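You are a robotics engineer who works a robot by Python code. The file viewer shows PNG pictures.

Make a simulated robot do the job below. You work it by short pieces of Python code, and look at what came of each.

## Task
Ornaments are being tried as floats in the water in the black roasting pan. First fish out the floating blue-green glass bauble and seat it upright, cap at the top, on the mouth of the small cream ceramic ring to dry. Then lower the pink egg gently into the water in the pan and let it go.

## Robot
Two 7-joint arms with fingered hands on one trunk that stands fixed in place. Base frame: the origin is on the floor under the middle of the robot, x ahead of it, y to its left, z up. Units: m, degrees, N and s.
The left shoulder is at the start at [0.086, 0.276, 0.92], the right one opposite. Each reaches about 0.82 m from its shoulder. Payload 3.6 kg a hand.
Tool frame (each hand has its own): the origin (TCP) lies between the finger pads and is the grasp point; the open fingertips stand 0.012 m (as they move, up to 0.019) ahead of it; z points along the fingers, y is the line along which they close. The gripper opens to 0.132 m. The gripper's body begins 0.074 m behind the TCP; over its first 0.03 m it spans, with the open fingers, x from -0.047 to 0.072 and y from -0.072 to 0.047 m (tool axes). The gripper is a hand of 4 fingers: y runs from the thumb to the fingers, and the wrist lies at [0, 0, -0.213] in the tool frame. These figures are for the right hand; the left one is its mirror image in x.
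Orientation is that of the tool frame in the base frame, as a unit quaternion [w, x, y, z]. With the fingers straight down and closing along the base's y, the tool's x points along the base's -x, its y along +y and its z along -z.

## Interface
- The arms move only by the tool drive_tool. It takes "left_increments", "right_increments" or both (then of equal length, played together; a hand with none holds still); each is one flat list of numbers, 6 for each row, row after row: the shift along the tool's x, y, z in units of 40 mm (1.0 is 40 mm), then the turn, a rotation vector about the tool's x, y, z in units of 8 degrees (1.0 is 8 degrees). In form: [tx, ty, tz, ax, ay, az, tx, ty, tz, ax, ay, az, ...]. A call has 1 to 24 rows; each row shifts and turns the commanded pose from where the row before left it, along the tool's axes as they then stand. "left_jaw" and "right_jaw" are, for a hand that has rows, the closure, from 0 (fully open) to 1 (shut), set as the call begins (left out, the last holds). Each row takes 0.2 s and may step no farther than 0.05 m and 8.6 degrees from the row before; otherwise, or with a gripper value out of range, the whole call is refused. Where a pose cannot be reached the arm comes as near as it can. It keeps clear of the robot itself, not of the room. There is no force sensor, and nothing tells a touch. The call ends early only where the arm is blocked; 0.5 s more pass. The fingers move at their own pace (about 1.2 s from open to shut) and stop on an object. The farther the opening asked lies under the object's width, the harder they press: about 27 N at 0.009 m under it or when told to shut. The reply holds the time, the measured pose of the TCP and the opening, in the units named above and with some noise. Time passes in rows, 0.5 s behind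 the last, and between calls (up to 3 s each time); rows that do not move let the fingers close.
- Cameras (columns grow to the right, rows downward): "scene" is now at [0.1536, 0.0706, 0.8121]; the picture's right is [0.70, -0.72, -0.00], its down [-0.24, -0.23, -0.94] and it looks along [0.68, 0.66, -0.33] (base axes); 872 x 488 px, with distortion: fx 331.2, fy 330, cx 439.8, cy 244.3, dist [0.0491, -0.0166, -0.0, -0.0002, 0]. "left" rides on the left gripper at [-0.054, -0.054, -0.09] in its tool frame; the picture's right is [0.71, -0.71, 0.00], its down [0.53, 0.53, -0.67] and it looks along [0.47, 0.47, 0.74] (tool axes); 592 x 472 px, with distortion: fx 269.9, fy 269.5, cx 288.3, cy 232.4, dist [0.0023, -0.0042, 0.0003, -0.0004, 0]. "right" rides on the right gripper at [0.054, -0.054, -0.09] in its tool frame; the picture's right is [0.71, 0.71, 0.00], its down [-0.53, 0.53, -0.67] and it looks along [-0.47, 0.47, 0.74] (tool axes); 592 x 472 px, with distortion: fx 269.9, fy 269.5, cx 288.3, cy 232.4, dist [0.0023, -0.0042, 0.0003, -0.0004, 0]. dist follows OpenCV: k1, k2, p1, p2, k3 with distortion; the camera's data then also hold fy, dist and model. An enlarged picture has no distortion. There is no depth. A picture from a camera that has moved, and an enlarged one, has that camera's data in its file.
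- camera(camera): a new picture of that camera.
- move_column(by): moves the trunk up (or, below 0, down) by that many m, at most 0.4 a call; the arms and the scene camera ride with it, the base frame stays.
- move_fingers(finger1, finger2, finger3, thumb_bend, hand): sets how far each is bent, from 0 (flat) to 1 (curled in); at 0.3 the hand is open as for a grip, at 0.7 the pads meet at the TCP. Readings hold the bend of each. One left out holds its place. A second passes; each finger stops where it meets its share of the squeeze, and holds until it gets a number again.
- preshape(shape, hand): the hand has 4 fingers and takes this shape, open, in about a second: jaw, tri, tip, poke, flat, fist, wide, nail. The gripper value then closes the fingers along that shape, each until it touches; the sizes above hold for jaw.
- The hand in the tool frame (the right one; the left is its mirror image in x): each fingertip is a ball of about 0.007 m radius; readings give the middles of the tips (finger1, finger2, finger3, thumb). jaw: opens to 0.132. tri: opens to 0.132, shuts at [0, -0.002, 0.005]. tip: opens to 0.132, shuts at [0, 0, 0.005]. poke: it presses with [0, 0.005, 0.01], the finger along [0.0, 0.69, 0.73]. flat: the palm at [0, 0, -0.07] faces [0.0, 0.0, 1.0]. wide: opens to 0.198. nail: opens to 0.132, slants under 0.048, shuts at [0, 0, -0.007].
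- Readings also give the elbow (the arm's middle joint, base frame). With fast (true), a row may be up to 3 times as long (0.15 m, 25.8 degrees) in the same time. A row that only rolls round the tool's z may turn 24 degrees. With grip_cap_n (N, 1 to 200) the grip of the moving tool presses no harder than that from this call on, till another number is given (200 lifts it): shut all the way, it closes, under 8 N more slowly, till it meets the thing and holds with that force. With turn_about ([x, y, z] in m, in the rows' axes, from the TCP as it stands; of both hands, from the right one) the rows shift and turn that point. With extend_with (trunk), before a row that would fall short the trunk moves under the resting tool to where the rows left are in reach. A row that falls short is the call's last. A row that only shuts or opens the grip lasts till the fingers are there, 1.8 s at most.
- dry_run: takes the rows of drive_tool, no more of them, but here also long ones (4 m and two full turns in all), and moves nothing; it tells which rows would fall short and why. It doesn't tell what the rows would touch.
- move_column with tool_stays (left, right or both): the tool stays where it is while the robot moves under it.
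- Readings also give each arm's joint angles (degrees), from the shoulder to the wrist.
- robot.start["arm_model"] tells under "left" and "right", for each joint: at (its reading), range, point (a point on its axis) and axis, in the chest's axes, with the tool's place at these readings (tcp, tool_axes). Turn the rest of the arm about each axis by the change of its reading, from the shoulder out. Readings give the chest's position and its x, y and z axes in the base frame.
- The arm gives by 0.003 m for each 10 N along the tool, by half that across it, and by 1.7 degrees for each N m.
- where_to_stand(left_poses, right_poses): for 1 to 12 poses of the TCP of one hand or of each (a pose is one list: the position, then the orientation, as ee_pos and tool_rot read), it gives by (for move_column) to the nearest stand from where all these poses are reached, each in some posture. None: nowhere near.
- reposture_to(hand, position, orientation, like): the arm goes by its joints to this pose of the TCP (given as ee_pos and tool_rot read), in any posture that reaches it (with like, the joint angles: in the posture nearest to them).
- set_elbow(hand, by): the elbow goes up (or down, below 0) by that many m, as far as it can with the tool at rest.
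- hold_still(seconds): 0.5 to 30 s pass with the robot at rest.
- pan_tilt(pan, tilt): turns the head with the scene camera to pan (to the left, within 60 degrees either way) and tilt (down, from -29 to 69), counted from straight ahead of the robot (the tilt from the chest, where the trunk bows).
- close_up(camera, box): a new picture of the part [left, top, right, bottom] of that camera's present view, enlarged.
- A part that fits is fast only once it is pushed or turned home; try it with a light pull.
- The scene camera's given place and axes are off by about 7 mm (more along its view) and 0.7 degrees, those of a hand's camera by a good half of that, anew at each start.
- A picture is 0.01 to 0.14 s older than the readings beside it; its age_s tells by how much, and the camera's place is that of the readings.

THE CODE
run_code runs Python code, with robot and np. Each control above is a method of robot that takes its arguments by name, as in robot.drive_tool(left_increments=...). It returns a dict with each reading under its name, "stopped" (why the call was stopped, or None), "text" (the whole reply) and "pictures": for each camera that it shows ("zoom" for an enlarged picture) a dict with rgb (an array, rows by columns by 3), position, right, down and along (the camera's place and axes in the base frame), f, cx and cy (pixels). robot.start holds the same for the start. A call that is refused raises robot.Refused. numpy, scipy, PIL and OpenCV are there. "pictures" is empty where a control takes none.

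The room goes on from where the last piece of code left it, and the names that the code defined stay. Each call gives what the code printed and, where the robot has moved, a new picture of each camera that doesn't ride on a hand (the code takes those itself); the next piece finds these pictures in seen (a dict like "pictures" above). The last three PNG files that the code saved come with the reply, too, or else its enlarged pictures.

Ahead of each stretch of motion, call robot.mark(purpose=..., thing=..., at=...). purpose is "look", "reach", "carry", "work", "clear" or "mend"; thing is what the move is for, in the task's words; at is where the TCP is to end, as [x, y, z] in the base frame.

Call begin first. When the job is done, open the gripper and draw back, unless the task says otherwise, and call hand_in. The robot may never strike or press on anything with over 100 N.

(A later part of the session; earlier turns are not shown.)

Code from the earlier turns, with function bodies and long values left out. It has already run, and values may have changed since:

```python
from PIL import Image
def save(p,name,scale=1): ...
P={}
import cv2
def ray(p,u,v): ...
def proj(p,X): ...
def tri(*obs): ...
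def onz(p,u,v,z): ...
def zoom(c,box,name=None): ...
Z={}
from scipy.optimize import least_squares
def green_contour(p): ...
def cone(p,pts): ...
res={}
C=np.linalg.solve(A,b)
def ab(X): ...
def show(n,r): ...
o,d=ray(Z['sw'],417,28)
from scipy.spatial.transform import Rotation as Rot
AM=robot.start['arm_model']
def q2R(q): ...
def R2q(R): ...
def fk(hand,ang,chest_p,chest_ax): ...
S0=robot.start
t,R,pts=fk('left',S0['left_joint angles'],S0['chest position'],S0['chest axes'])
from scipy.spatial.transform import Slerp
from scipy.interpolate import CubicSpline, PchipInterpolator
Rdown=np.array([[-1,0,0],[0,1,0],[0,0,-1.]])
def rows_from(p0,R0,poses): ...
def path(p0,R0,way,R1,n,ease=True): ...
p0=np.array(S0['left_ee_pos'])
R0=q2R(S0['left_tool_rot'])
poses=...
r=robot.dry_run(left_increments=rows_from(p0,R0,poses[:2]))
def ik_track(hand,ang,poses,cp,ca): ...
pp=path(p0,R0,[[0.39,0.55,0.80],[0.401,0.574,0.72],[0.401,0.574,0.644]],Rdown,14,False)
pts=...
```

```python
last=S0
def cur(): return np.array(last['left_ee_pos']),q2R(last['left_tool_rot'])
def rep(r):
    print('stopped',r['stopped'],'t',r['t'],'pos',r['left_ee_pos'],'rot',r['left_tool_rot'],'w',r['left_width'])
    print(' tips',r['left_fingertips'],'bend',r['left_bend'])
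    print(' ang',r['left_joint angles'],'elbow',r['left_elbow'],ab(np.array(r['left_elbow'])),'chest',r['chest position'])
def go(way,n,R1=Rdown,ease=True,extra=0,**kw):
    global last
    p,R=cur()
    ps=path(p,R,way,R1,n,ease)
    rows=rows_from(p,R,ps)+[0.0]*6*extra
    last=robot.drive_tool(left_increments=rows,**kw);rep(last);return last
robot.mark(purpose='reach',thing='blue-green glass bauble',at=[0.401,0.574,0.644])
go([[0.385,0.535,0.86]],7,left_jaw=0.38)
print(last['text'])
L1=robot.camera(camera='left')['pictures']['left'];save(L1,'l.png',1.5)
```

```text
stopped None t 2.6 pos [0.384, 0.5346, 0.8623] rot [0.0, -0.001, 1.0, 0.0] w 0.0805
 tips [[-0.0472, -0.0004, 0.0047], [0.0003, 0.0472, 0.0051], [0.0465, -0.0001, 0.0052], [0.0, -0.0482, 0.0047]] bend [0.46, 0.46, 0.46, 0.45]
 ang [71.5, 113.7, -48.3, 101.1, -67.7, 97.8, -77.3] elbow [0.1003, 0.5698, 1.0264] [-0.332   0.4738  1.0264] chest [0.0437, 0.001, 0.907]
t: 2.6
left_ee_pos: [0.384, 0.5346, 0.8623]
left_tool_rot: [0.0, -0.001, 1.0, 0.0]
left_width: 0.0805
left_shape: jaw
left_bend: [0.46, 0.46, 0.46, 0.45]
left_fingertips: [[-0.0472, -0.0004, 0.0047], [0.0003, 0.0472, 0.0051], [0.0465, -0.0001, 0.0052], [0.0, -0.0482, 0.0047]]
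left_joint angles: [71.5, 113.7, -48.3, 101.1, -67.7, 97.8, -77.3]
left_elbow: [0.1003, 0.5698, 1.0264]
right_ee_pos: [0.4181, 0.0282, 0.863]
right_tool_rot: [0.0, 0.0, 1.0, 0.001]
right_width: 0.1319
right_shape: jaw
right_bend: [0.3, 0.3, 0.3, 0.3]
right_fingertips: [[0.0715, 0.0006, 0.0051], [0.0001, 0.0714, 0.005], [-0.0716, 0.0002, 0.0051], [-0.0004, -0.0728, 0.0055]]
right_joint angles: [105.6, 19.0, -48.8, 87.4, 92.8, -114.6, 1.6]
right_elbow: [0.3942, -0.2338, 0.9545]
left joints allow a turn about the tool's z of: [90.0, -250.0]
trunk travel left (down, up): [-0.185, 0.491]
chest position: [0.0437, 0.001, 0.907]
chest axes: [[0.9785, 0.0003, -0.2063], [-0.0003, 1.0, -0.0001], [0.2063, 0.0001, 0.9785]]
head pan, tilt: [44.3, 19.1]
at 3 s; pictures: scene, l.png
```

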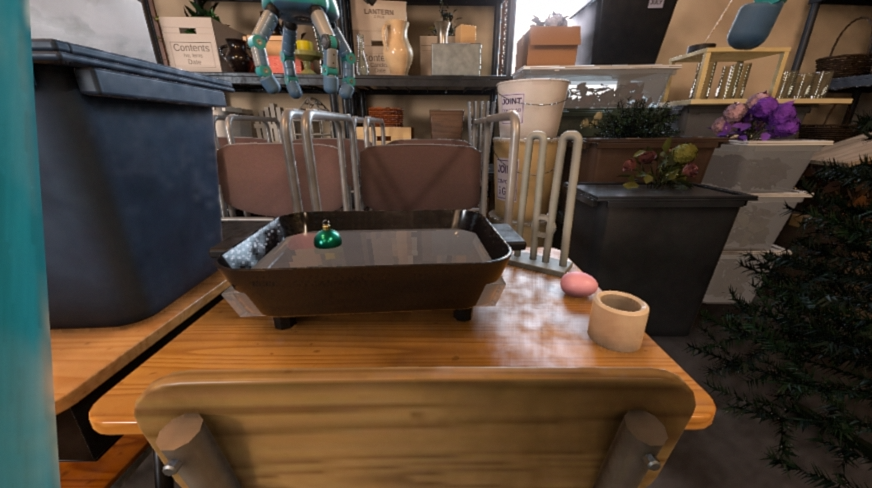

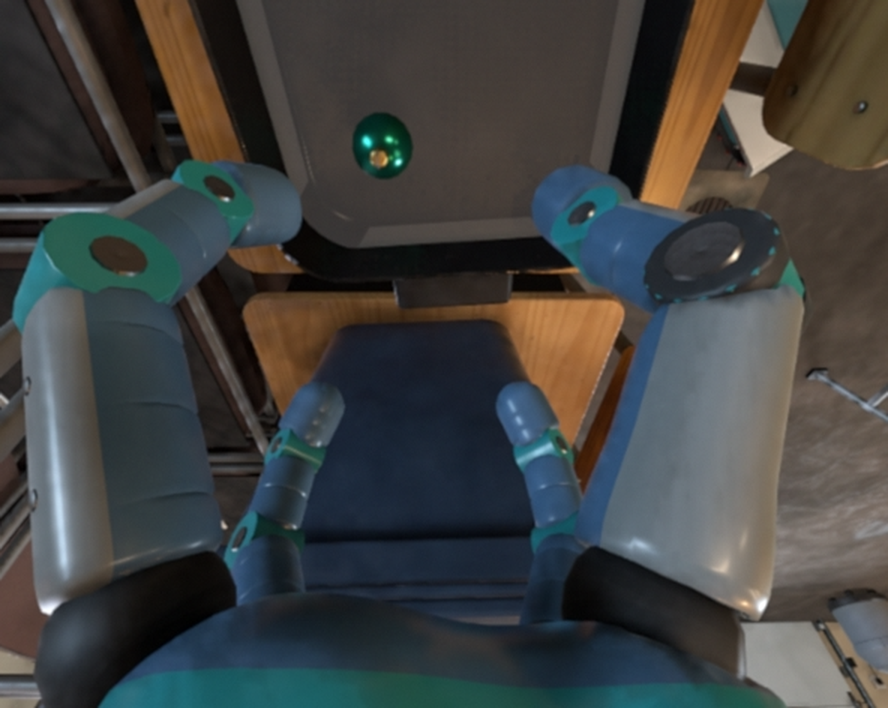

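```python
def fit_ball(p,guess,upper=None):
    cs=green_contour(p);g=proj(p,guess)
    cs=[c for c in cs if cv2.contourArea(c)>300]
    c=min(cs,key=lambda c:np.linalg.norm(c[:,0,:].mean(0)-g))
    h=cv2.convexHull(c)[:,0,:].astype(float)
    if upper is not None: h=h[h[:,1]<g[1]+upper]
    a,ang,sd=cone(p,h);return a,ang,sd,len(h)
def zoom_at(c,pic,X,w,h=None,name=None):
    u,v=proj(pic,X);h=h or w*0.8
    H,W=pic['rgb'].shape[:2]
    return zoom(c,[max(0,u-w/2),max(0,v-h/2),min(W,u+w/2),min(H,v+h/2)],name)
Z['lb1']=zoom_at('left',L1,C,100,name='lb.png')
f1=fit_ball(Z['lb1'],C);print(f1,Z['lb1']['position']+f1[0]*0.022/np.sin(f1[1]))
def tri_rays(rs):
    A=np.zeros((3,3));b=np.zeros(3)
    for o,d in rs:
        M=np.eye(3)-np.outer(d,d);A+=M;b+=M@o
    X=np.linalg.solve(A,b);return X,[round(float(np.linalg.norm(np.cross(X-o,d))),4) for o,d in rs]
print(tri_rays([(Z['lb1']['position'],f1[0]),(Z['lb']['position'],res['lb'][0])]))
print(tri_rays([(Z['lb1']['position'],f1[0]),(Z['lb']['position'],res['lb'][0]),(Z['sb']['position'],res['sb'][0])]))
def tips_base(r=None):
    r=r or last
    return [np.array(r['left_ee_pos'])+q2R(r['left_tool_rot'])@np.array(t) for t in r['left_fingertips']]
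def mark_tips(p,name,extra=()):
    im=p['rgb'].copy()
    for X,rad in [(t,0.007) for t in tips_base()]+list(extra):
        X=np.array(X);d=X-p['position'];dist=np.linalg.norm(d);d/=dist
        e1=np.cross(d,[0.1,0.2,1]);e1/=np.linalg.norm(e1);e2=np.cross(d,e1)
        pts=np.array([proj(p,X+rad*(np.cos(t)*e1+np.sin(t)*e2)) for t in np.linspace(0,2*np.pi,40)])
        cv2.polylines(im,[(pts*16).astype(np.int32)],True,(255,0,0),1,cv2.LINE_AA,4)
    Image.fromarray(im).save(name)
Z['st1']=zoom_at('scene',seen['scene'],cur()[0],145,81);mark_tips(Z['st1'],'st.png')
Z['lt1']=zoom('left',[120,80,440,336]);mark_tips(Z['lt1'],'lt.png')
```

```text
(array([-0.1115,  0.2656, -0.9576]), np.float64(0.06573854874731001), np.float64(0.0002820592357015049), 61) [0.4007 0.57   0.6312]
(array([0.4014, 0.5675, 0.6411]), [0.0006, 0.0006])
(array([0.4005, 0.5713, 0.633 ]), [0.0018, 0.0018, 0.0013])
at 3 s; pictures: lb.png, st.png, lt.png
```

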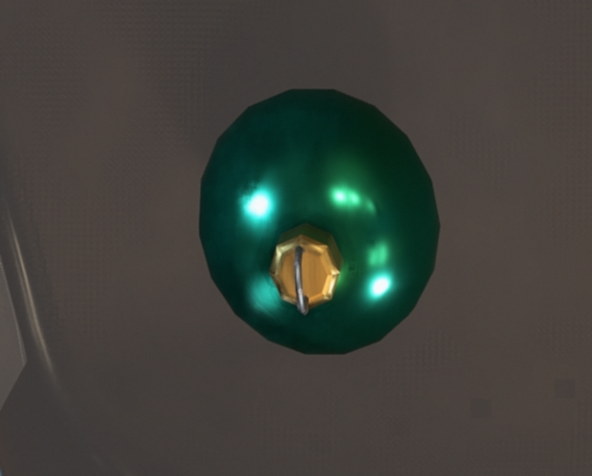

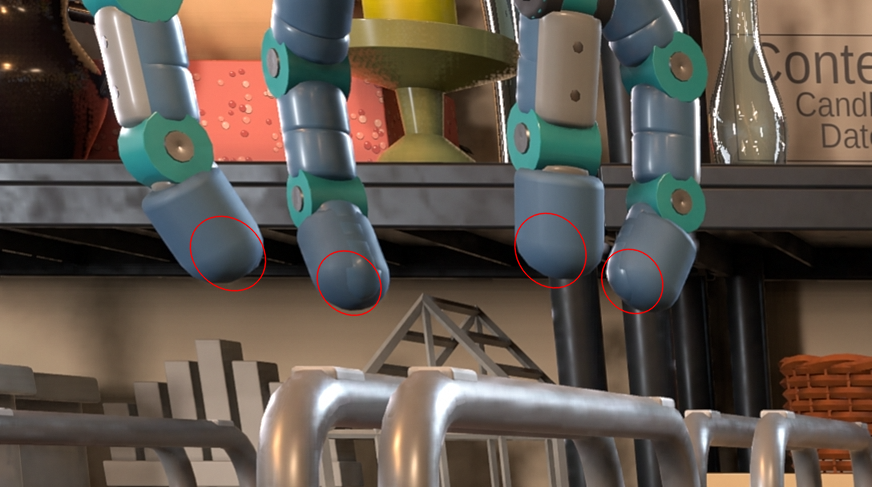

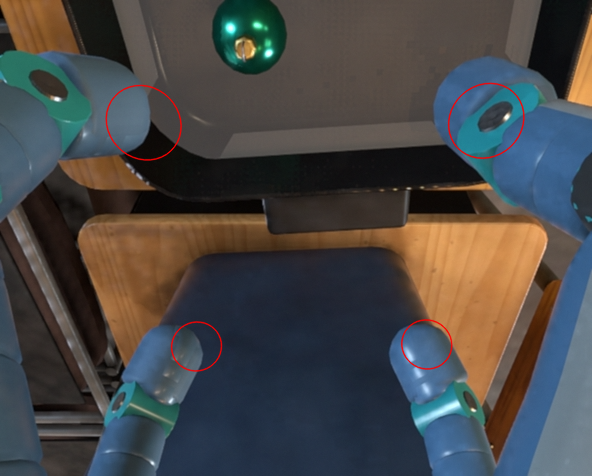

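```python
go([[0.397,0.563,0.78],[0.399,0.569,0.685]],8)
L2=robot.camera(camera='left')['pictures']['left'];S2=robot.camera(camera='scene')['pictures']['scene']
Z['lb2']=zoom('left',[120,80,440,336]);
f2=fit_ball(Z['lb2'],[0.4,0.571,0.632]);C2=Z['lb2']['position']+f2[0]*0.022/np.sin(f2[1]);print(f2,C2)
mark_tips(Z['lb2'],'lt.png',[(C2,0.022)])
Z['st2']=zoom_at('scene',S2,[0.4,0.57,0.66],145,90);mark_tips(Z['st2'],'st.png',[(C2,0.022)])
```

```text
stopped None t 4.7 pos [0.3982, 0.5674, 0.6839] rot [0.0, 0.0, 1.0, 0.0] w 0.0805
 tips [[-0.0472, -0.0004, 0.0047], [0.0003, 0.0472, 0.0051], [0.0465, -0.0001, 0.0052], [0.0, -0.0482, 0.0047]] bend [0.46, 0.46, 0.46, 0.45]
 ang [55.1, 107.9, -61.3, 100.6, -75.3, 69.6, -81.8] elbow [0.1235, 0.5774, 0.9952] [-0.321   0.4956  0.9952] chest [0.0437, 0.0009, 0.907]
(array([-0.3258,  0.3341, -0.8844]), np.float64(0.1371109387631601), np.float64(0.0005517971739899588), 50) [0.3986 0.5686 0.6327]
at 5 s; pictures: scene, lt.png, st.png
```

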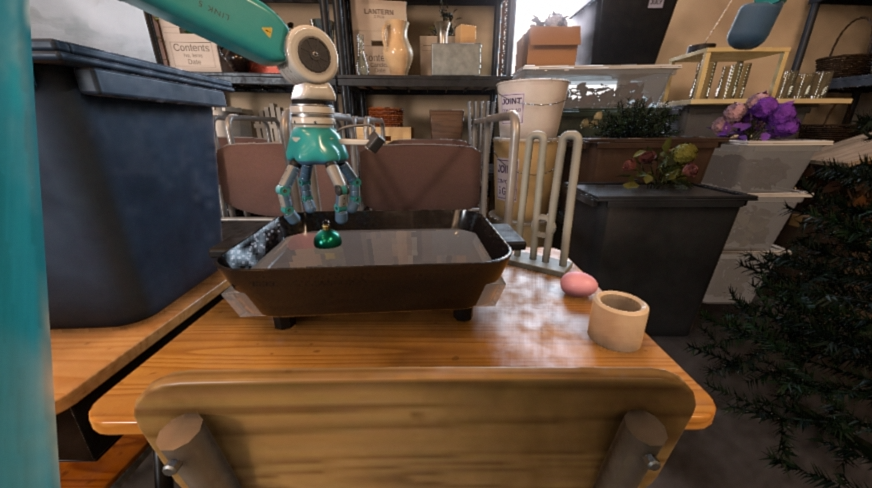

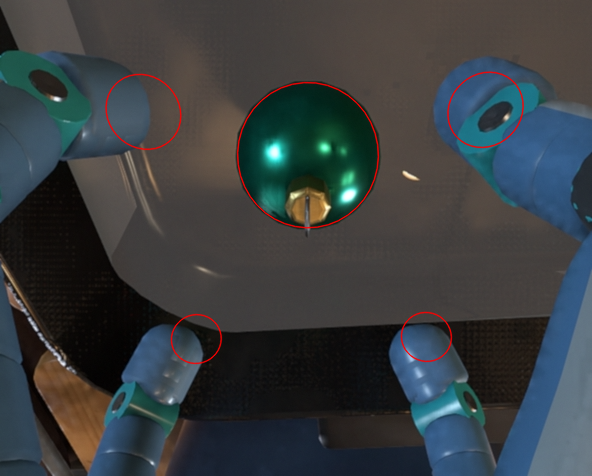

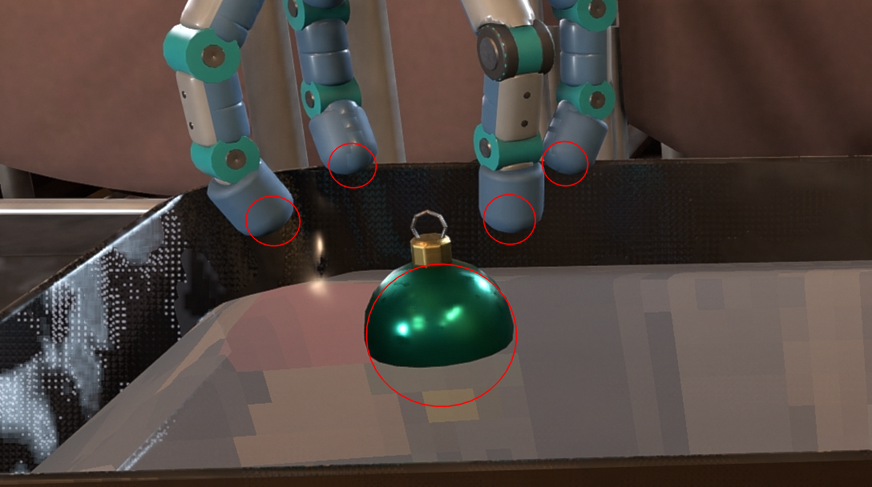

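```python
r=robot.camera(camera='left');print(r.keys());print(r['text'])
for i in range(4):
    r=robot.camera(camera='left');print(r['pictures']['left']['position'],r['pictures']['left']['along'],r.get('left_ee_pos'))
t,R,pts=fk('left',last['left_joint angles'],last['chest position'],last['chest axes']);print(t)
print(L2['position'],L2['along'],L2['right'])
Z['st3']=zoom_at('scene',S2,[0.4,0.57,0.66],100,60,name='st.png')
```

```text
dict_keys(['stopped', 'text', 'taken', 'pictures'])
taken
[0.451  0.5148 0.7751] [-0.4738  0.4727 -0.743 ] None
[0.451  0.5148 0.7751] [-0.4738  0.4727 -0.743 ] None
[0.451  0.5148 0.7751] [-0.4738  0.4727 -0.743 ] None
[0.451  0.5148 0.7751] [-0.4738  0.4727 -0.743 ] None
[0.3969 0.5687 0.686 ]
[0.451  0.5148 0.7751] [-0.4738  0.4727 -0.743 ] [-0.7068 -0.7074  0.0007]
at 5 s; pictures: st.png
```

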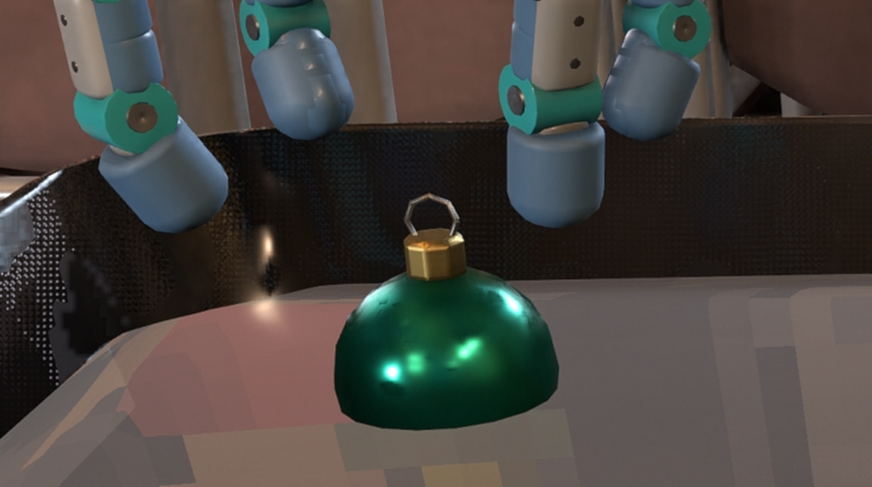

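```python
s2=np.sqrt(0.5)
def toolcam(p,dr=0.0045,dd=0.0):
    q=dict(p);ca,sa=np.cos(np.radians(42)),np.sin(np.radians(42))
    q['right']=np.array([s2,-s2,0]);q['along']=np.array([sa*s2,sa*s2,ca]);q['down']=np.array([ca*s2,ca*s2,-sa])
    q['position']=np.array([-0.0535,-0.0535,-0.0905])+dr*q['right']+dd*q['down'];return q
def draw(p,items,name):
    im=p['rgb'].copy()
    for X,rad in items:
        X=np.array(X);d=X-p['position'];d/=np.linalg.norm(d)
        e1=np.cross(d,[0.1,0.2,1]);e1/=np.linalg.norm(e1);e2=np.cross(d,e1)
        pts=np.array([proj(p,X+rad*(np.cos(t)*e1+np.sin(t)*e2)) for t in np.linspace(0,2*np.pi,40)])
        cv2.polylines(im,[(pts*16).astype(np.int32)],True,(255,0,0),1,cv2.LINE_AA,4)
    Image.fromarray(im).resize((im.shape[1]*3//2,im.shape[0]*3//2),Image.LANCZOS).save(name)
for nm,p,r in [('0',P['left'],S0),('2',L2,last)]:
    Rr=q2R(r['left_tool_rot']);print(nm,Rr.T@(p['position']-np.array(r['left_ee_pos'])),Rr.T@p['along'],Rr.T@p['right'])
tc=toolcam(Z['lb2'])
cs=green_contour(tc);c=max(cs,key=lambda c:cv2.contourArea(c) if abs(c[:,0,0].mean()-308)<40 else 0)
a,ang,sd=cone(tc,cv2.convexHull(c)[:,0,:].astype(float));Bt=tc['position']+a*0.022/np.sin(ang);print('bauble in tool',Bt)
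draw(tc,[([0.047,0,0.005],0.007),([-0.047,0,0.005],0.007),([0,0.047,0.005],0.007),([0,-0.047,0.005],0.007),(Bt,0.022)],'lt.png')
```

```text
0 [-0.052  -0.0529 -0.0909] [0.4739 0.4722 0.7432] [ 0.7071 -0.7071 -0.0016]
2 [-0.0528 -0.0526 -0.0912] [0.4738 0.4727 0.743 ] [ 0.7068 -0.7074 -0.0007]
bauble in tool [ 0.002  -0.0028  0.0519]
at 5 s; pictures: lt.png
```

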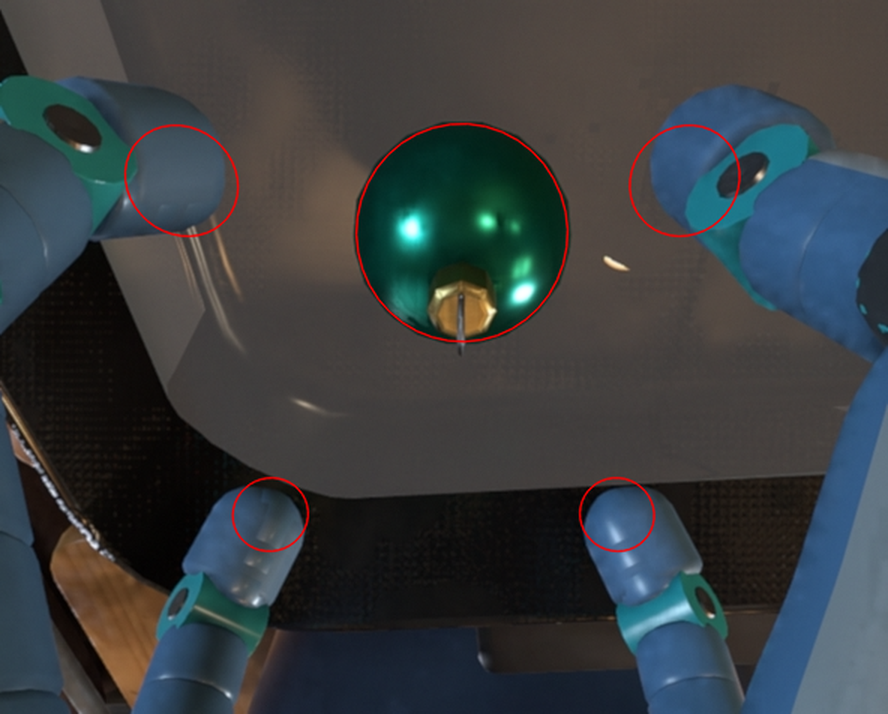

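```python
def dgo(d,n,**kw):
    p,R=cur();return go([p+np.array(x) for x in d],n,**kw)
dgo([[-0.002,-0.003,-0.045]],5)
L3=robot.camera(camera='left')['pictures']['left'];S3=robot.camera(camera='scene')['pictures']['scene']
def ball_in_tool(name='lt.png',w=None):
    z=zoom('left',[120,120,440,376]);tc=toolcam(z)
    cs=green_contour(tc);g=proj(tc,[0,0,0.005])
    cs=[c for c in cs if cv2.contourArea(c)>1500]
    c=min(cs,key=lambda c:np.linalg.norm(c[:,0,:].mean(0)-g))
    a,ang,sd=cone(tc,cv2.convexHull(c)[:,0,:].astype(float));Bt=tc['position']+a*0.022/np.sin(ang)
    draw(tc,[(t,0.007) for t in last['left_fingertips']]+[(Bt,0.022)],name);return Bt,sd
print(ball_in_tool())
Z['st3']=zoom_at('scene',S3,[0.4,0.57,0.645],100,60,name='st.png')
```

```text
stopped None t 5.9 pos [0.3958, 0.5657, 0.6404] rot [-0.001, -0.001, 1.0, 0.0] w 0.0805
 tips [[-0.0472, -0.0004, 0.0047], [0.0003, 0.0472, 0.0051], [0.0465, -0.0001, 0.0052], [0.0, -0.0482, 0.0047]] bend [0.46, 0.46, 0.46, 0.45]
 ang [51.5, 104.7, -63.4, 100.4, -78.3, 63.8, -80.4] elbow [0.1338, 0.581, 0.9765] [-0.3162  0.5054  0.9765] chest [0.0438, 0.001, 0.907]
(array([-0.0002, -0.0003,  0.0061]), np.float64(0.0014464868355335025))
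at 6 s; pictures: scene, lt.png, st.png
```

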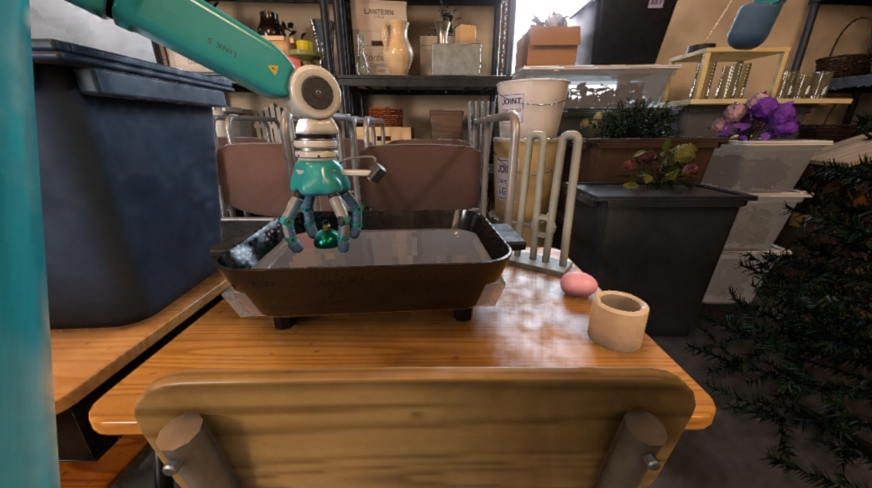

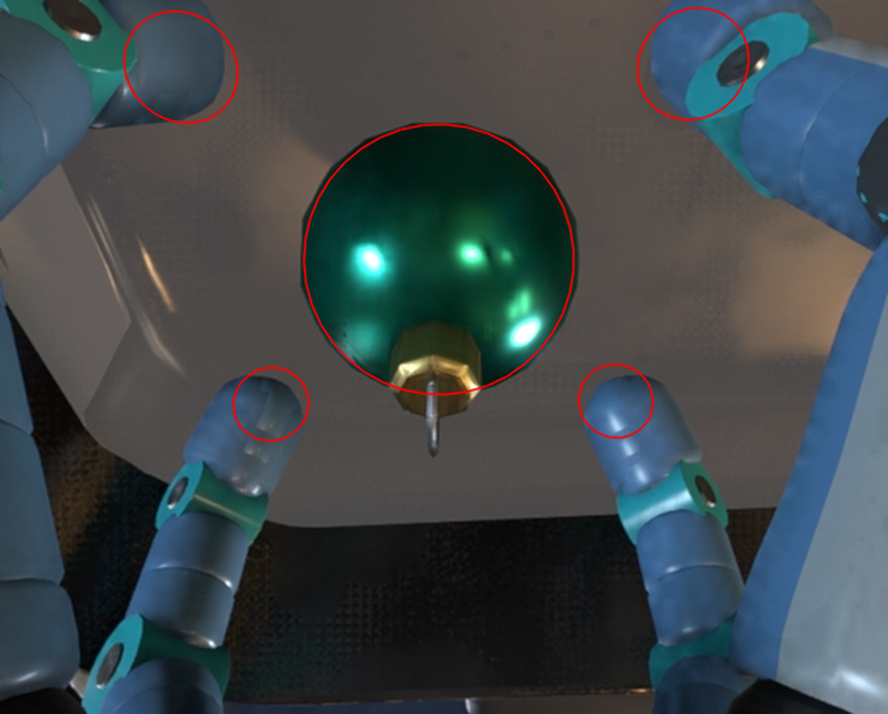

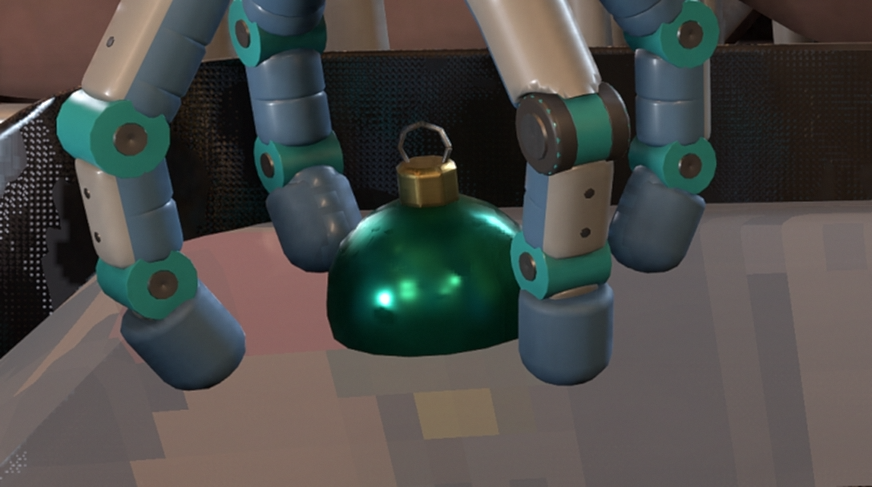

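```python
last=robot.drive_tool(left_increments=[0.0]*6,left_jaw=1.0,grip_cap_n=5);rep(last)
print(ball_in_tool())
Z['st3']=zoom_at('scene',S3,[0.4,0.57,0.645],100,60,name='st.png')
```

```text
stopped None t 8.1 pos [0.396, 0.5657, 0.6408] rot [0.0, -0.001, 1.0, 0.0] w 0.0424
 tips [[-0.0276, 0.0004, 0.0055], [0.0003, 0.0258, 0.0054], [0.0271, -0.0002, 0.0057], [-0.0007, -0.0273, 0.0057]] bend [0.58, 0.58, 0.58, 0.57]
 ang [51.5, 104.8, -63.3, 100.4, -78.3, 63.8, -80.4] elbow [0.1338, 0.581, 0.9765] [-0.3162  0.5054  0.9765] chest [0.0437, 0.001, 0.907]
(array([ 0.0001, -0.0005,  0.0044]), np.float64(0.004249797941195474))
at 8 s; pictures: scene, lt.png, st.png
```

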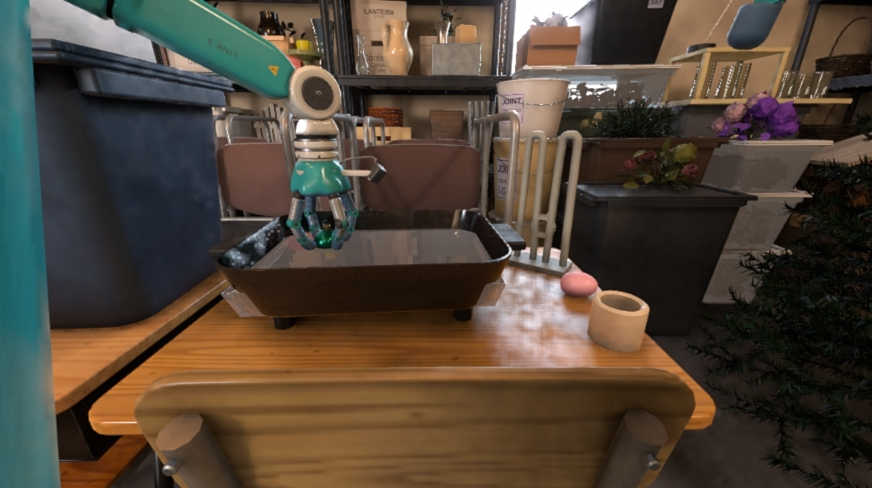

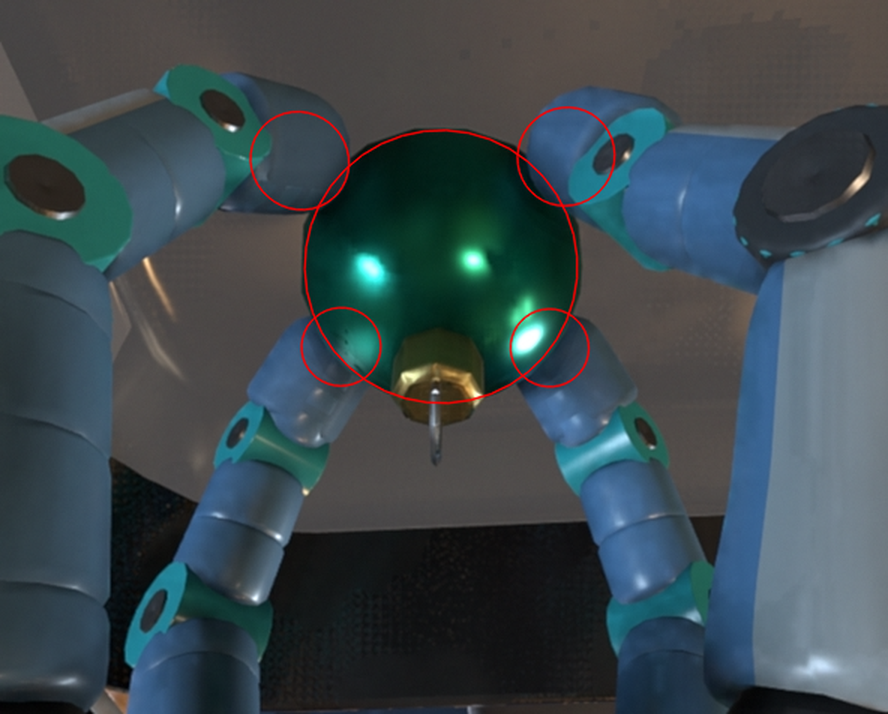

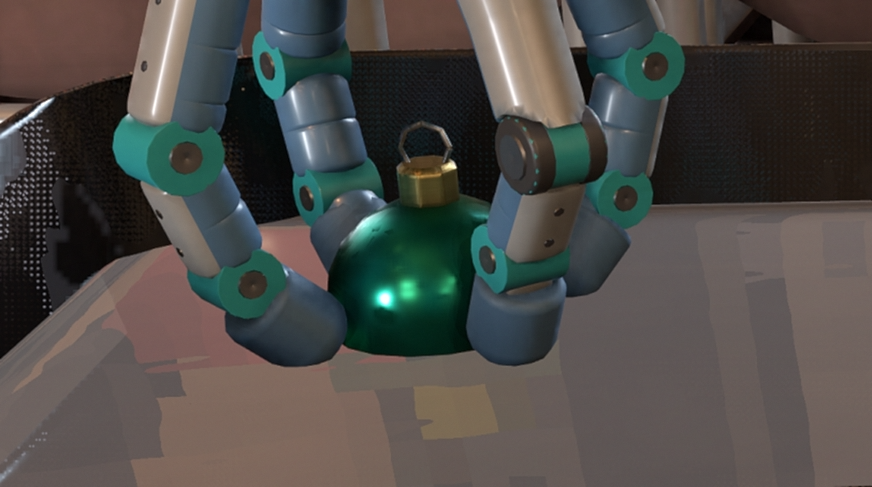

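```python
robot.mark(purpose='carry',thing='blue-green glass bauble',at=[0.567,0.163,0.622])
go([[0.397,0.563,0.675],[0.412,0.535,0.725]],8)
print(ball_in_tool())
S4=robot.camera(camera='scene')['pictures']['scene']
Z['st4']=zoom_at('scene',S4,cur()[0],100,60,name='st.png')
pp=path(*cur(),[[0.52,0.30,0.73],[0.567,0.165,0.68]],Rdown,14)
for (q,_),(an,pts) in zip(pp,ik_track('left',last['left_joint angles'],pp,last['chest position'],last['chest axes'])):
    print(q,an.round(0),'elbow',ab(pts[3]),'wrist',ab(pts[5]))
```

```text
stopped None t 10.4 pos [0.4136, 0.5347, 0.7241] rot [-0.001, 0.004, 1.0, 0.001] w 0.0429
 tips [[-0.0276, 0.0004, 0.0055], [0.0003, 0.0258, 0.0054], [0.0271, -0.0002, 0.0057], [-0.0007, -0.0273, 0.0057]] bend [0.58, 0.58, 0.58, 0.57]
 ang [58.8, 106.6, -55.5, 103.2, -75.8, 77.7, -76.0] elbow [0.1307, 0.5779, 0.9937] [-0.3162  0.5011  0.9937] chest [0.0437, 0.001, 0.907]
(array([-0.0002, -0.001 ,  0.0036]), np.float64(0.004096523677399406))
[0.42   0.5222 0.725 ] [ 60. 104. -55. 104. -77.  79. -73.] elbow [-0.3097  0.5087  0.9863] wrist [-0.0717  0.6663  0.9379]
[0.4294 0.5037 0.7261] [ 61. 102. -54. 104. -79.  81. -70.] elbow [-0.3007  0.5168  0.9782] wrist [-0.0521  0.6598  0.939 ]
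[0.4412 0.4798 0.7273] [ 64.  98. -53. 105. -81.  84. -65.] elbow [-0.287   0.5273  0.9675] wrist [-0.0268  0.6513  0.9402]
[0.4549 0.4512 0.7284] [ 66.  93. -53. 105. -83.  87. -60.] elbow [-0.2676  0.5392  0.9553] wrist [0.0031 0.6407 0.9413]
[0.4699 0.4188 0.7292] [ 69.  87. -53. 105. -85.  89. -55.] elbow [-0.2424  0.551   0.9427] wrist [0.0365 0.6285 0.9421]
[0.4854 0.384  0.7297] [ 73.  81. -54. 104. -86.  92. -50.] elbow [-0.2121  0.5609  0.9312] wrist [0.072  0.6148 0.9426]
[0.5007 0.3479 0.7299] [ 76.  75. -55. 102. -88.  94. -46.] elbow [-0.1785  0.5676  0.9218] wrist [0.1083 0.6001 0.9428]
[0.5153 0.312  0.73  ] [ 79.  69. -56.  99. -90.  96. -42.] elbow [-0.1437  0.5704  0.9147] wrist [0.144  0.585  0.9429]
[0.5286 0.2775 0.7279] [ 81.  63. -57.  96. -91.  97. -39.] elbow [-0.11    0.5693  0.909 ] wrist [0.1777 0.57   0.9408]
[0.5402 0.2458 0.7191] [ 83.  57. -59.  93. -93.  96. -37.] elbow [-0.0795  0.565   0.9019] wrist [0.2083 0.5558 0.932 ]
[0.5499 0.2179 0.7073] [ 84.  52. -60.  89. -95.  96. -36.] elbow [-0.0531  0.5585  0.8946] wrist [0.2348 0.5429 0.9202]
[0.5576 0.1948 0.6957] [ 85.  48. -61.  86. -96.  95. -35.] elbow [-0.0315  0.5511  0.888 ] wrist [0.2566 0.532  0.9086]
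[0.5633 0.177  0.6863] [ 85.  44. -62.  83. -97.  94. -35.] elbow [-0.0151  0.5442  0.8831] wrist [0.2731 0.5235 0.8992]
[0.567 0.165 0.68 ] [ 86.  42. -63.  81. -98.  93. -35.] elbow [-0.0041  0.5389  0.8799] wrist [0.2843 0.5176 0.8929]
at 11 s; pictures: scene, lt.png, st.png
```

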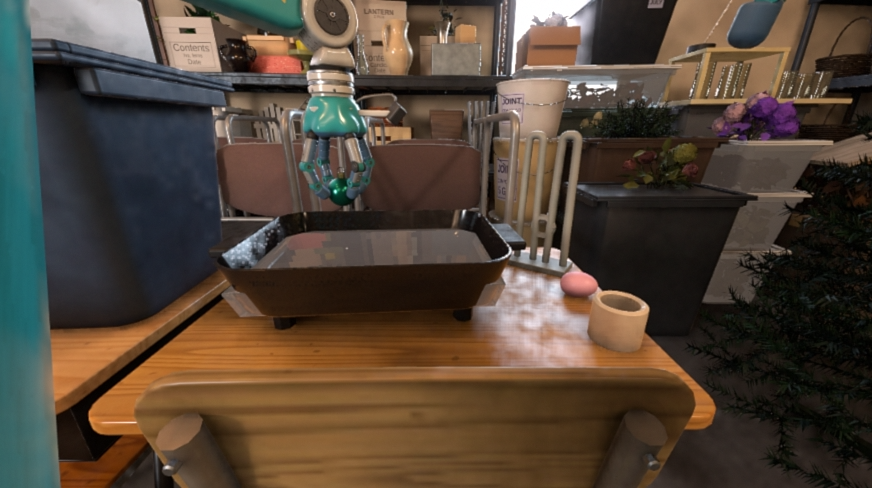

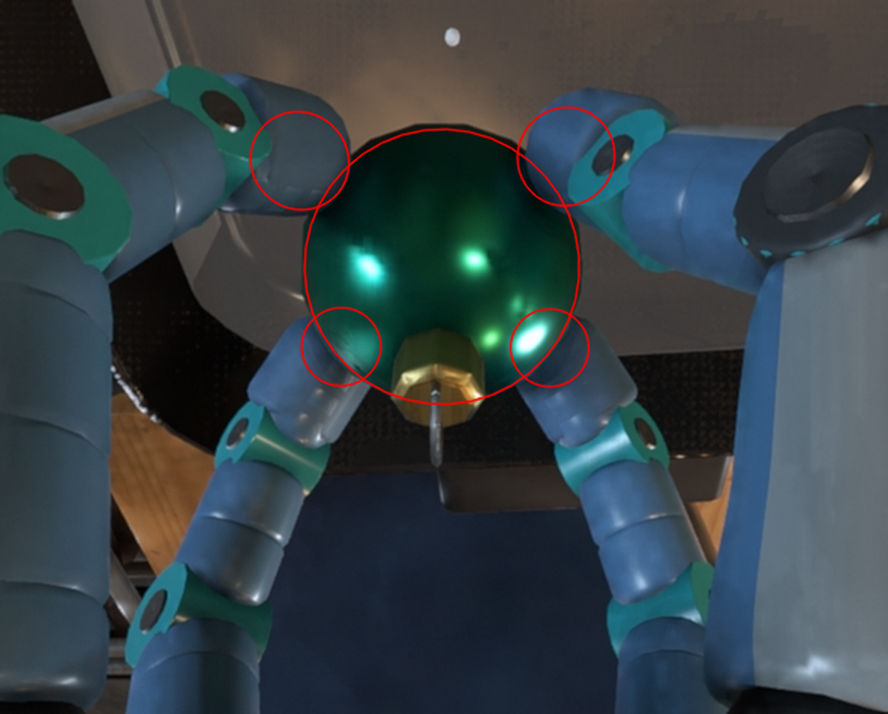

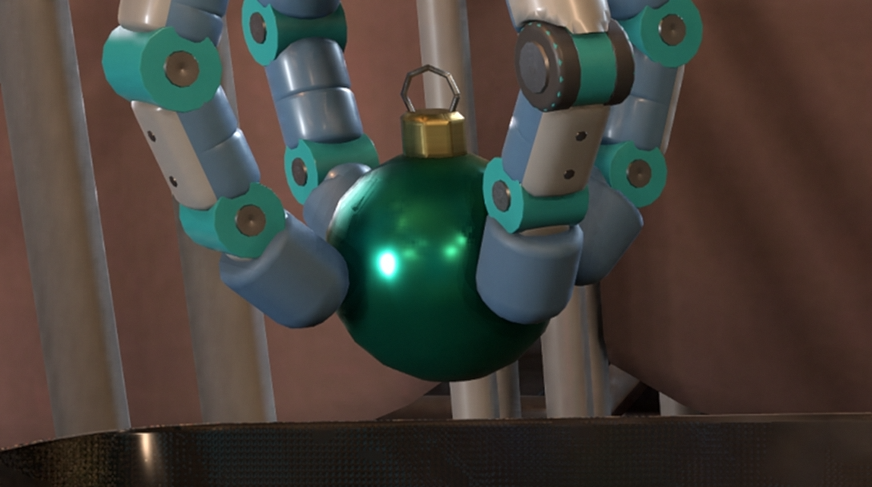

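```python
go([[0.465,0.42,0.752],[0.535,0.25,0.735],[0.564,0.172,0.70],[0.567,0.164,0.668]],17)
print(ball_in_tool())
S5=robot.camera(camera='scene')['pictures']['scene'];R5=robot.camera(camera='right')['pictures']['right']
Z['st5']=zoom_at('scene',S5,[0.568,0.165,0.625],150,120,name='st.png')
Z['rt5']=zoom_at('right',R5,[0.568,0.165,0.63],100,100,name='rt.png')
```

```text
stopped None t 14.4 pos [0.5683, 0.1629, 0.6694] rot [0.0, -0.001, 1.0, -0.003] w 0.0428
 tips [[-0.0276, 0.0004, 0.0055], [0.0001, 0.0269, 0.0044], [0.0271, -0.0002, 0.0057], [0.0008, -0.0269, 0.0048]] bend [0.58, 0.58, 0.58, 0.57]
 ang [87.1, 42.8, -67.4, 80.4, -95.8, 89.5, -35.0] elbow [0.3796, 0.3827, 0.8875] [-0.0022  0.539   0.8875] chest [0.0444, 0.0003, 0.908]
(array([0.0017, 0.0017, 0.0072]), np.float64(0.0036220122361974305))
at 14 s; pictures: scene, lt.png, st.png, rt.png
```

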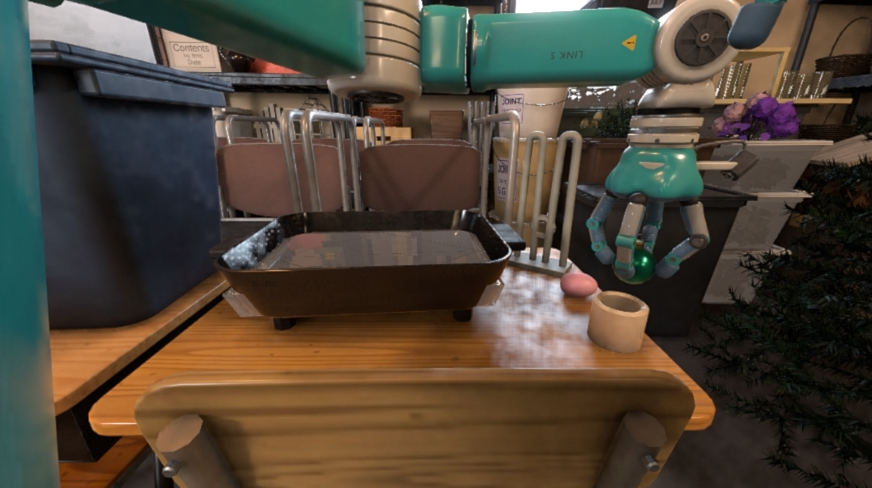

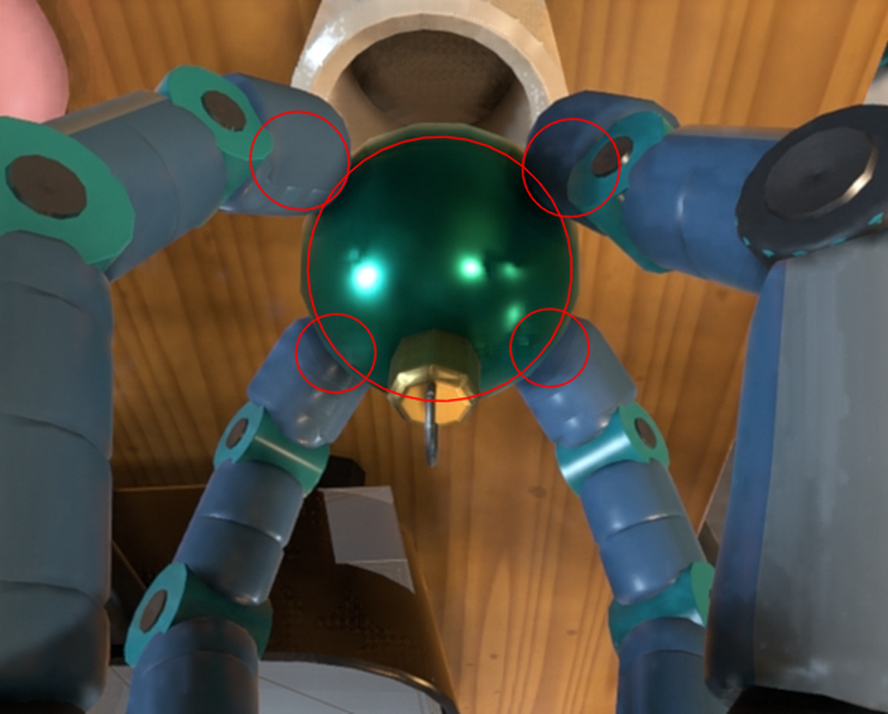

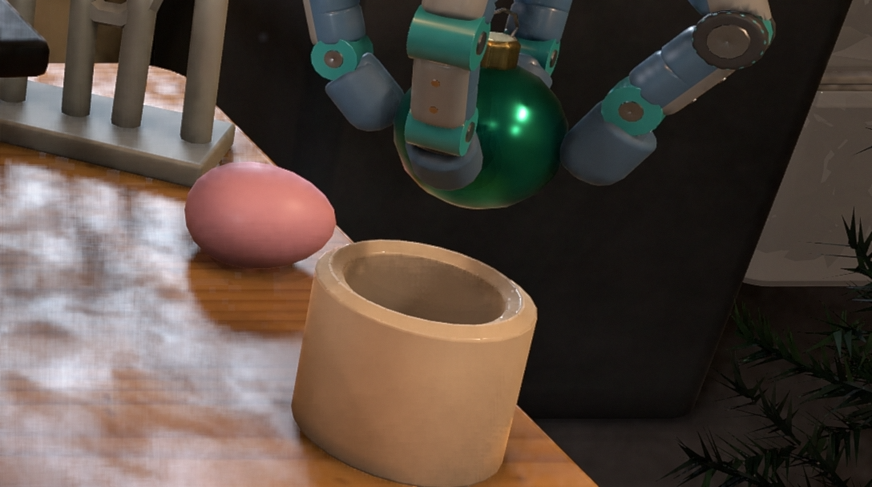

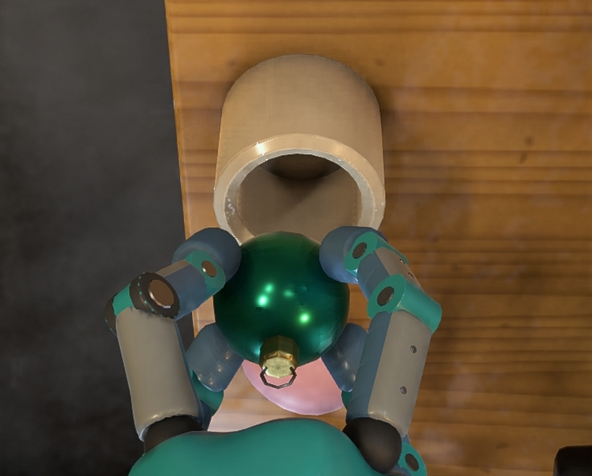

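```python
Z['st5']=zoom_at('scene',S5,[0.568,0.165,0.635],110,100,name='st.png')
Z['rt5']=zoom_at('right',R5,[0.568,0.165,0.635],70,70,name='rt.png')
Z['lt5']=zoom('left',[160,40,400,232],'lt.png')
L5=robot.camera(camera='left')['pictures']['left']
for k in ['st5','rt5','lt5']: print(k,{a:b for a,b in Z[k].items() if a!='rgb'})
```

```text
st5 {'position': array([0.1538, 0.0706, 0.8131]), 'right': array([ 0.6983, -0.7158, -0.0008]), 'down': array([-0.2358, -0.2289, -0.9444]), 'along': array([ 0.6758,  0.6597, -0.3287]), 'f': 1623.1, 'cx': -456.9, 'cy': 45.5, 'age_s': 0.117}
rt5 {'position': array([ 0.3648, -0.0271,  0.9549]), 'right': array([-0.7057,  0.7085, -0.0008]), 'down': array([0.5273, 0.526 , 0.6673]), 'along': array([ 0.4732,  0.4705, -0.7449]), 'f': 1833.7, 'cx': 331.9, 'cy': 261.0, 'age_s': 0.112}
lt5 {'position': array([0.6216, 0.111 , 0.7592]), 'right': array([-0.7057, -0.7085,  0.0023]), 'down': array([-0.5269,  0.527 ,  0.6668]), 'along': array([-0.4737,  0.4693, -0.7452]), 'f': 665.4, 'cx': 316.0, 'cy': 476.3, 'age_s': 0.104}
at 14 s; pictures: st.png, rt.png, lt.png
```

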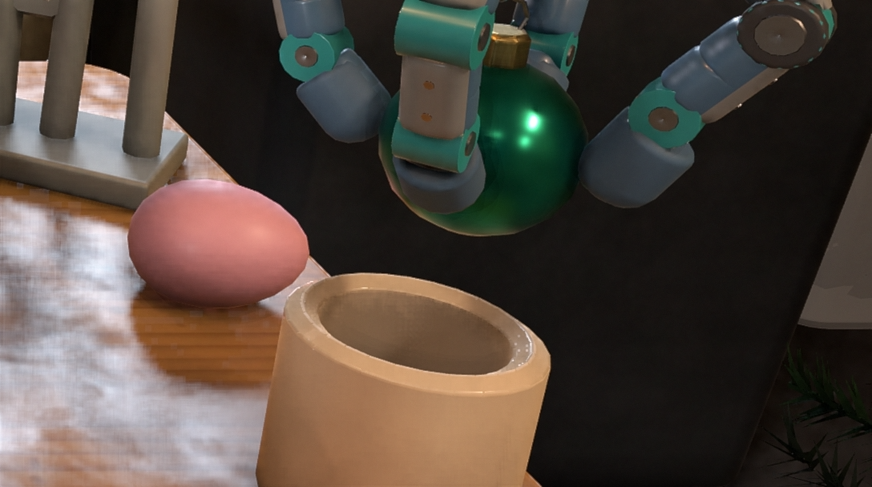

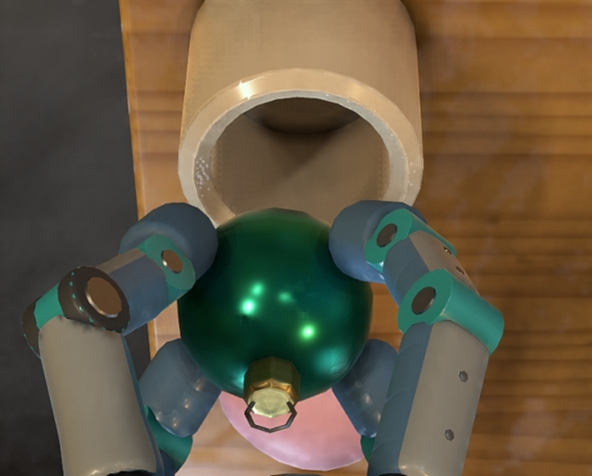

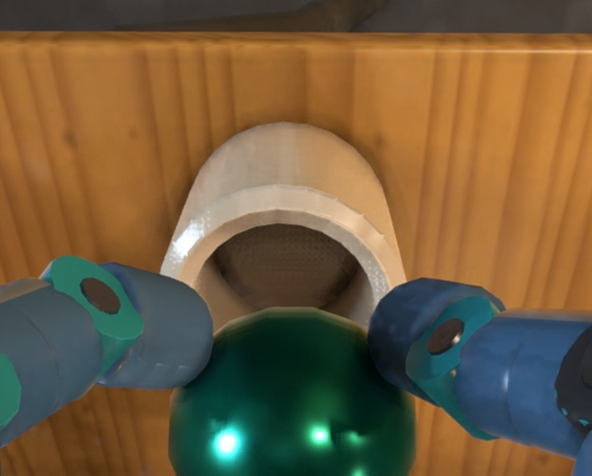

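```python
bs=cone(Z['st5'],np.array([(379,140),(386,170),(406,203),(440,226),(485,236),(530,229),(565,205),(587,150),(578,110),(555,83)],float))
br=cone(Z['rt5'],np.array([(277,208),(245,213),(310,215),(178,315),(184,345),(205,375),(373,300),(368,338),(345,378)],float))
print(bs,br)
Bp,e=tri_rays([(Z['st5']['position'],bs[0]),(Z['rt5']['position'],br[0])]);print('bauble',Bp,e,np.linalg.norm(Bp-Z['st5']['position'])*np.sin(bs[1]),np.linalg.norm(Bp-Z['rt5']['position'])*np.sin(br[1]))
# outer shoulder circle of the ring (lower edge of the outer chamfer)
obs=[(Z['st5'],[(284,315),(300,338),(340,361),(400,384),(450,394),(485,396),(530,388),(550,367)]),(Z['rt5'],[(178,172),(190,130),(225,91),(270,72),(300,69),(335,73),(378,93),(410,130),(423,172)])]
def fr(x,obs):
    return np.concatenate([[np.linalg.norm(onz(p,u,v,x[2])[:2]-x[:2])-x[3] for u,v in pts] for p,pts in obs])
s=least_squares(fr,[0.568,0.165,0.606,0.03],args=(obs,));print('shoulder',s.x,np.abs(s.fun).max());Rg=s.x.copy()
print('offset',Rg[:3]-Bp, ab(Rg[:3]-Bp))
# left camera in tool frame
tc=toolcam(Z['lt5'])
pts=[(165,258),(190,222),(230,196),(280,184),(325,190),(365,215),(392,255)]
for zt in [0.060,0.063,0.066]:
    s=least_squares(lambda x:[np.linalg.norm(onz(tc,u,v,zt)[:2]-x[:2])-Rg[3] for u,v in pts],[0,0]);print(zt,s.x,np.abs(s.fun).max())
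def drawc(p,circs,name):
    im=p['rgb'].copy()
    for X,rad in circs:
        pts=np.array([proj(p,np.array(X)+rad*np.array([np.cos(t),np.sin(t),0])) for t in np.linspace(0,2*np.pi,60)])
        cv2.polylines(im,[(pts*16).astype(np.int32)],True,(255,0,0),1,cv2.LINE_AA,4)
    Image.fromarray(im).resize((im.shape[1]*3//2,im.shape[0]*3//2),Image.LANCZOS).save(name)
cc=[(Rg[:3],Rg[3]),(Rg[:3],0.021),(Rg[:3]+[0,0,0.003],0.024)]
drawc(Z['st5'],cc,'st.png');drawc(Z['rt5'],cc,'rt.png')
```

```text
(array([ 0.9206,  0.2004, -0.3351]), np.float64(0.04771165085688313), np.float64(0.00034158898485846093)) (array([ 0.5076,  0.4614, -0.7277]), np.float64(0.05349661145947866), np.float64(0.00034681896726336867))
bauble [0.5702 0.1604 0.661 ] [0.001, 0.001] 0.021574280066562736 0.02163823925728771
shoulder [0.5694 0.1665 0.6089 0.0302] 0.0013138653583274172
offset [-0.0008  0.0061 -0.0521] [-0.0048  0.0037 -0.0521]
0.06 [0.0004 0.0057] 0.0005520946493318309
0.063 [0.0009 0.0064] 0.000561101762040734
0.066 [0.0014 0.0072] 0.0007817604688446708
at 14 s; pictures: st.png, rt.png
```

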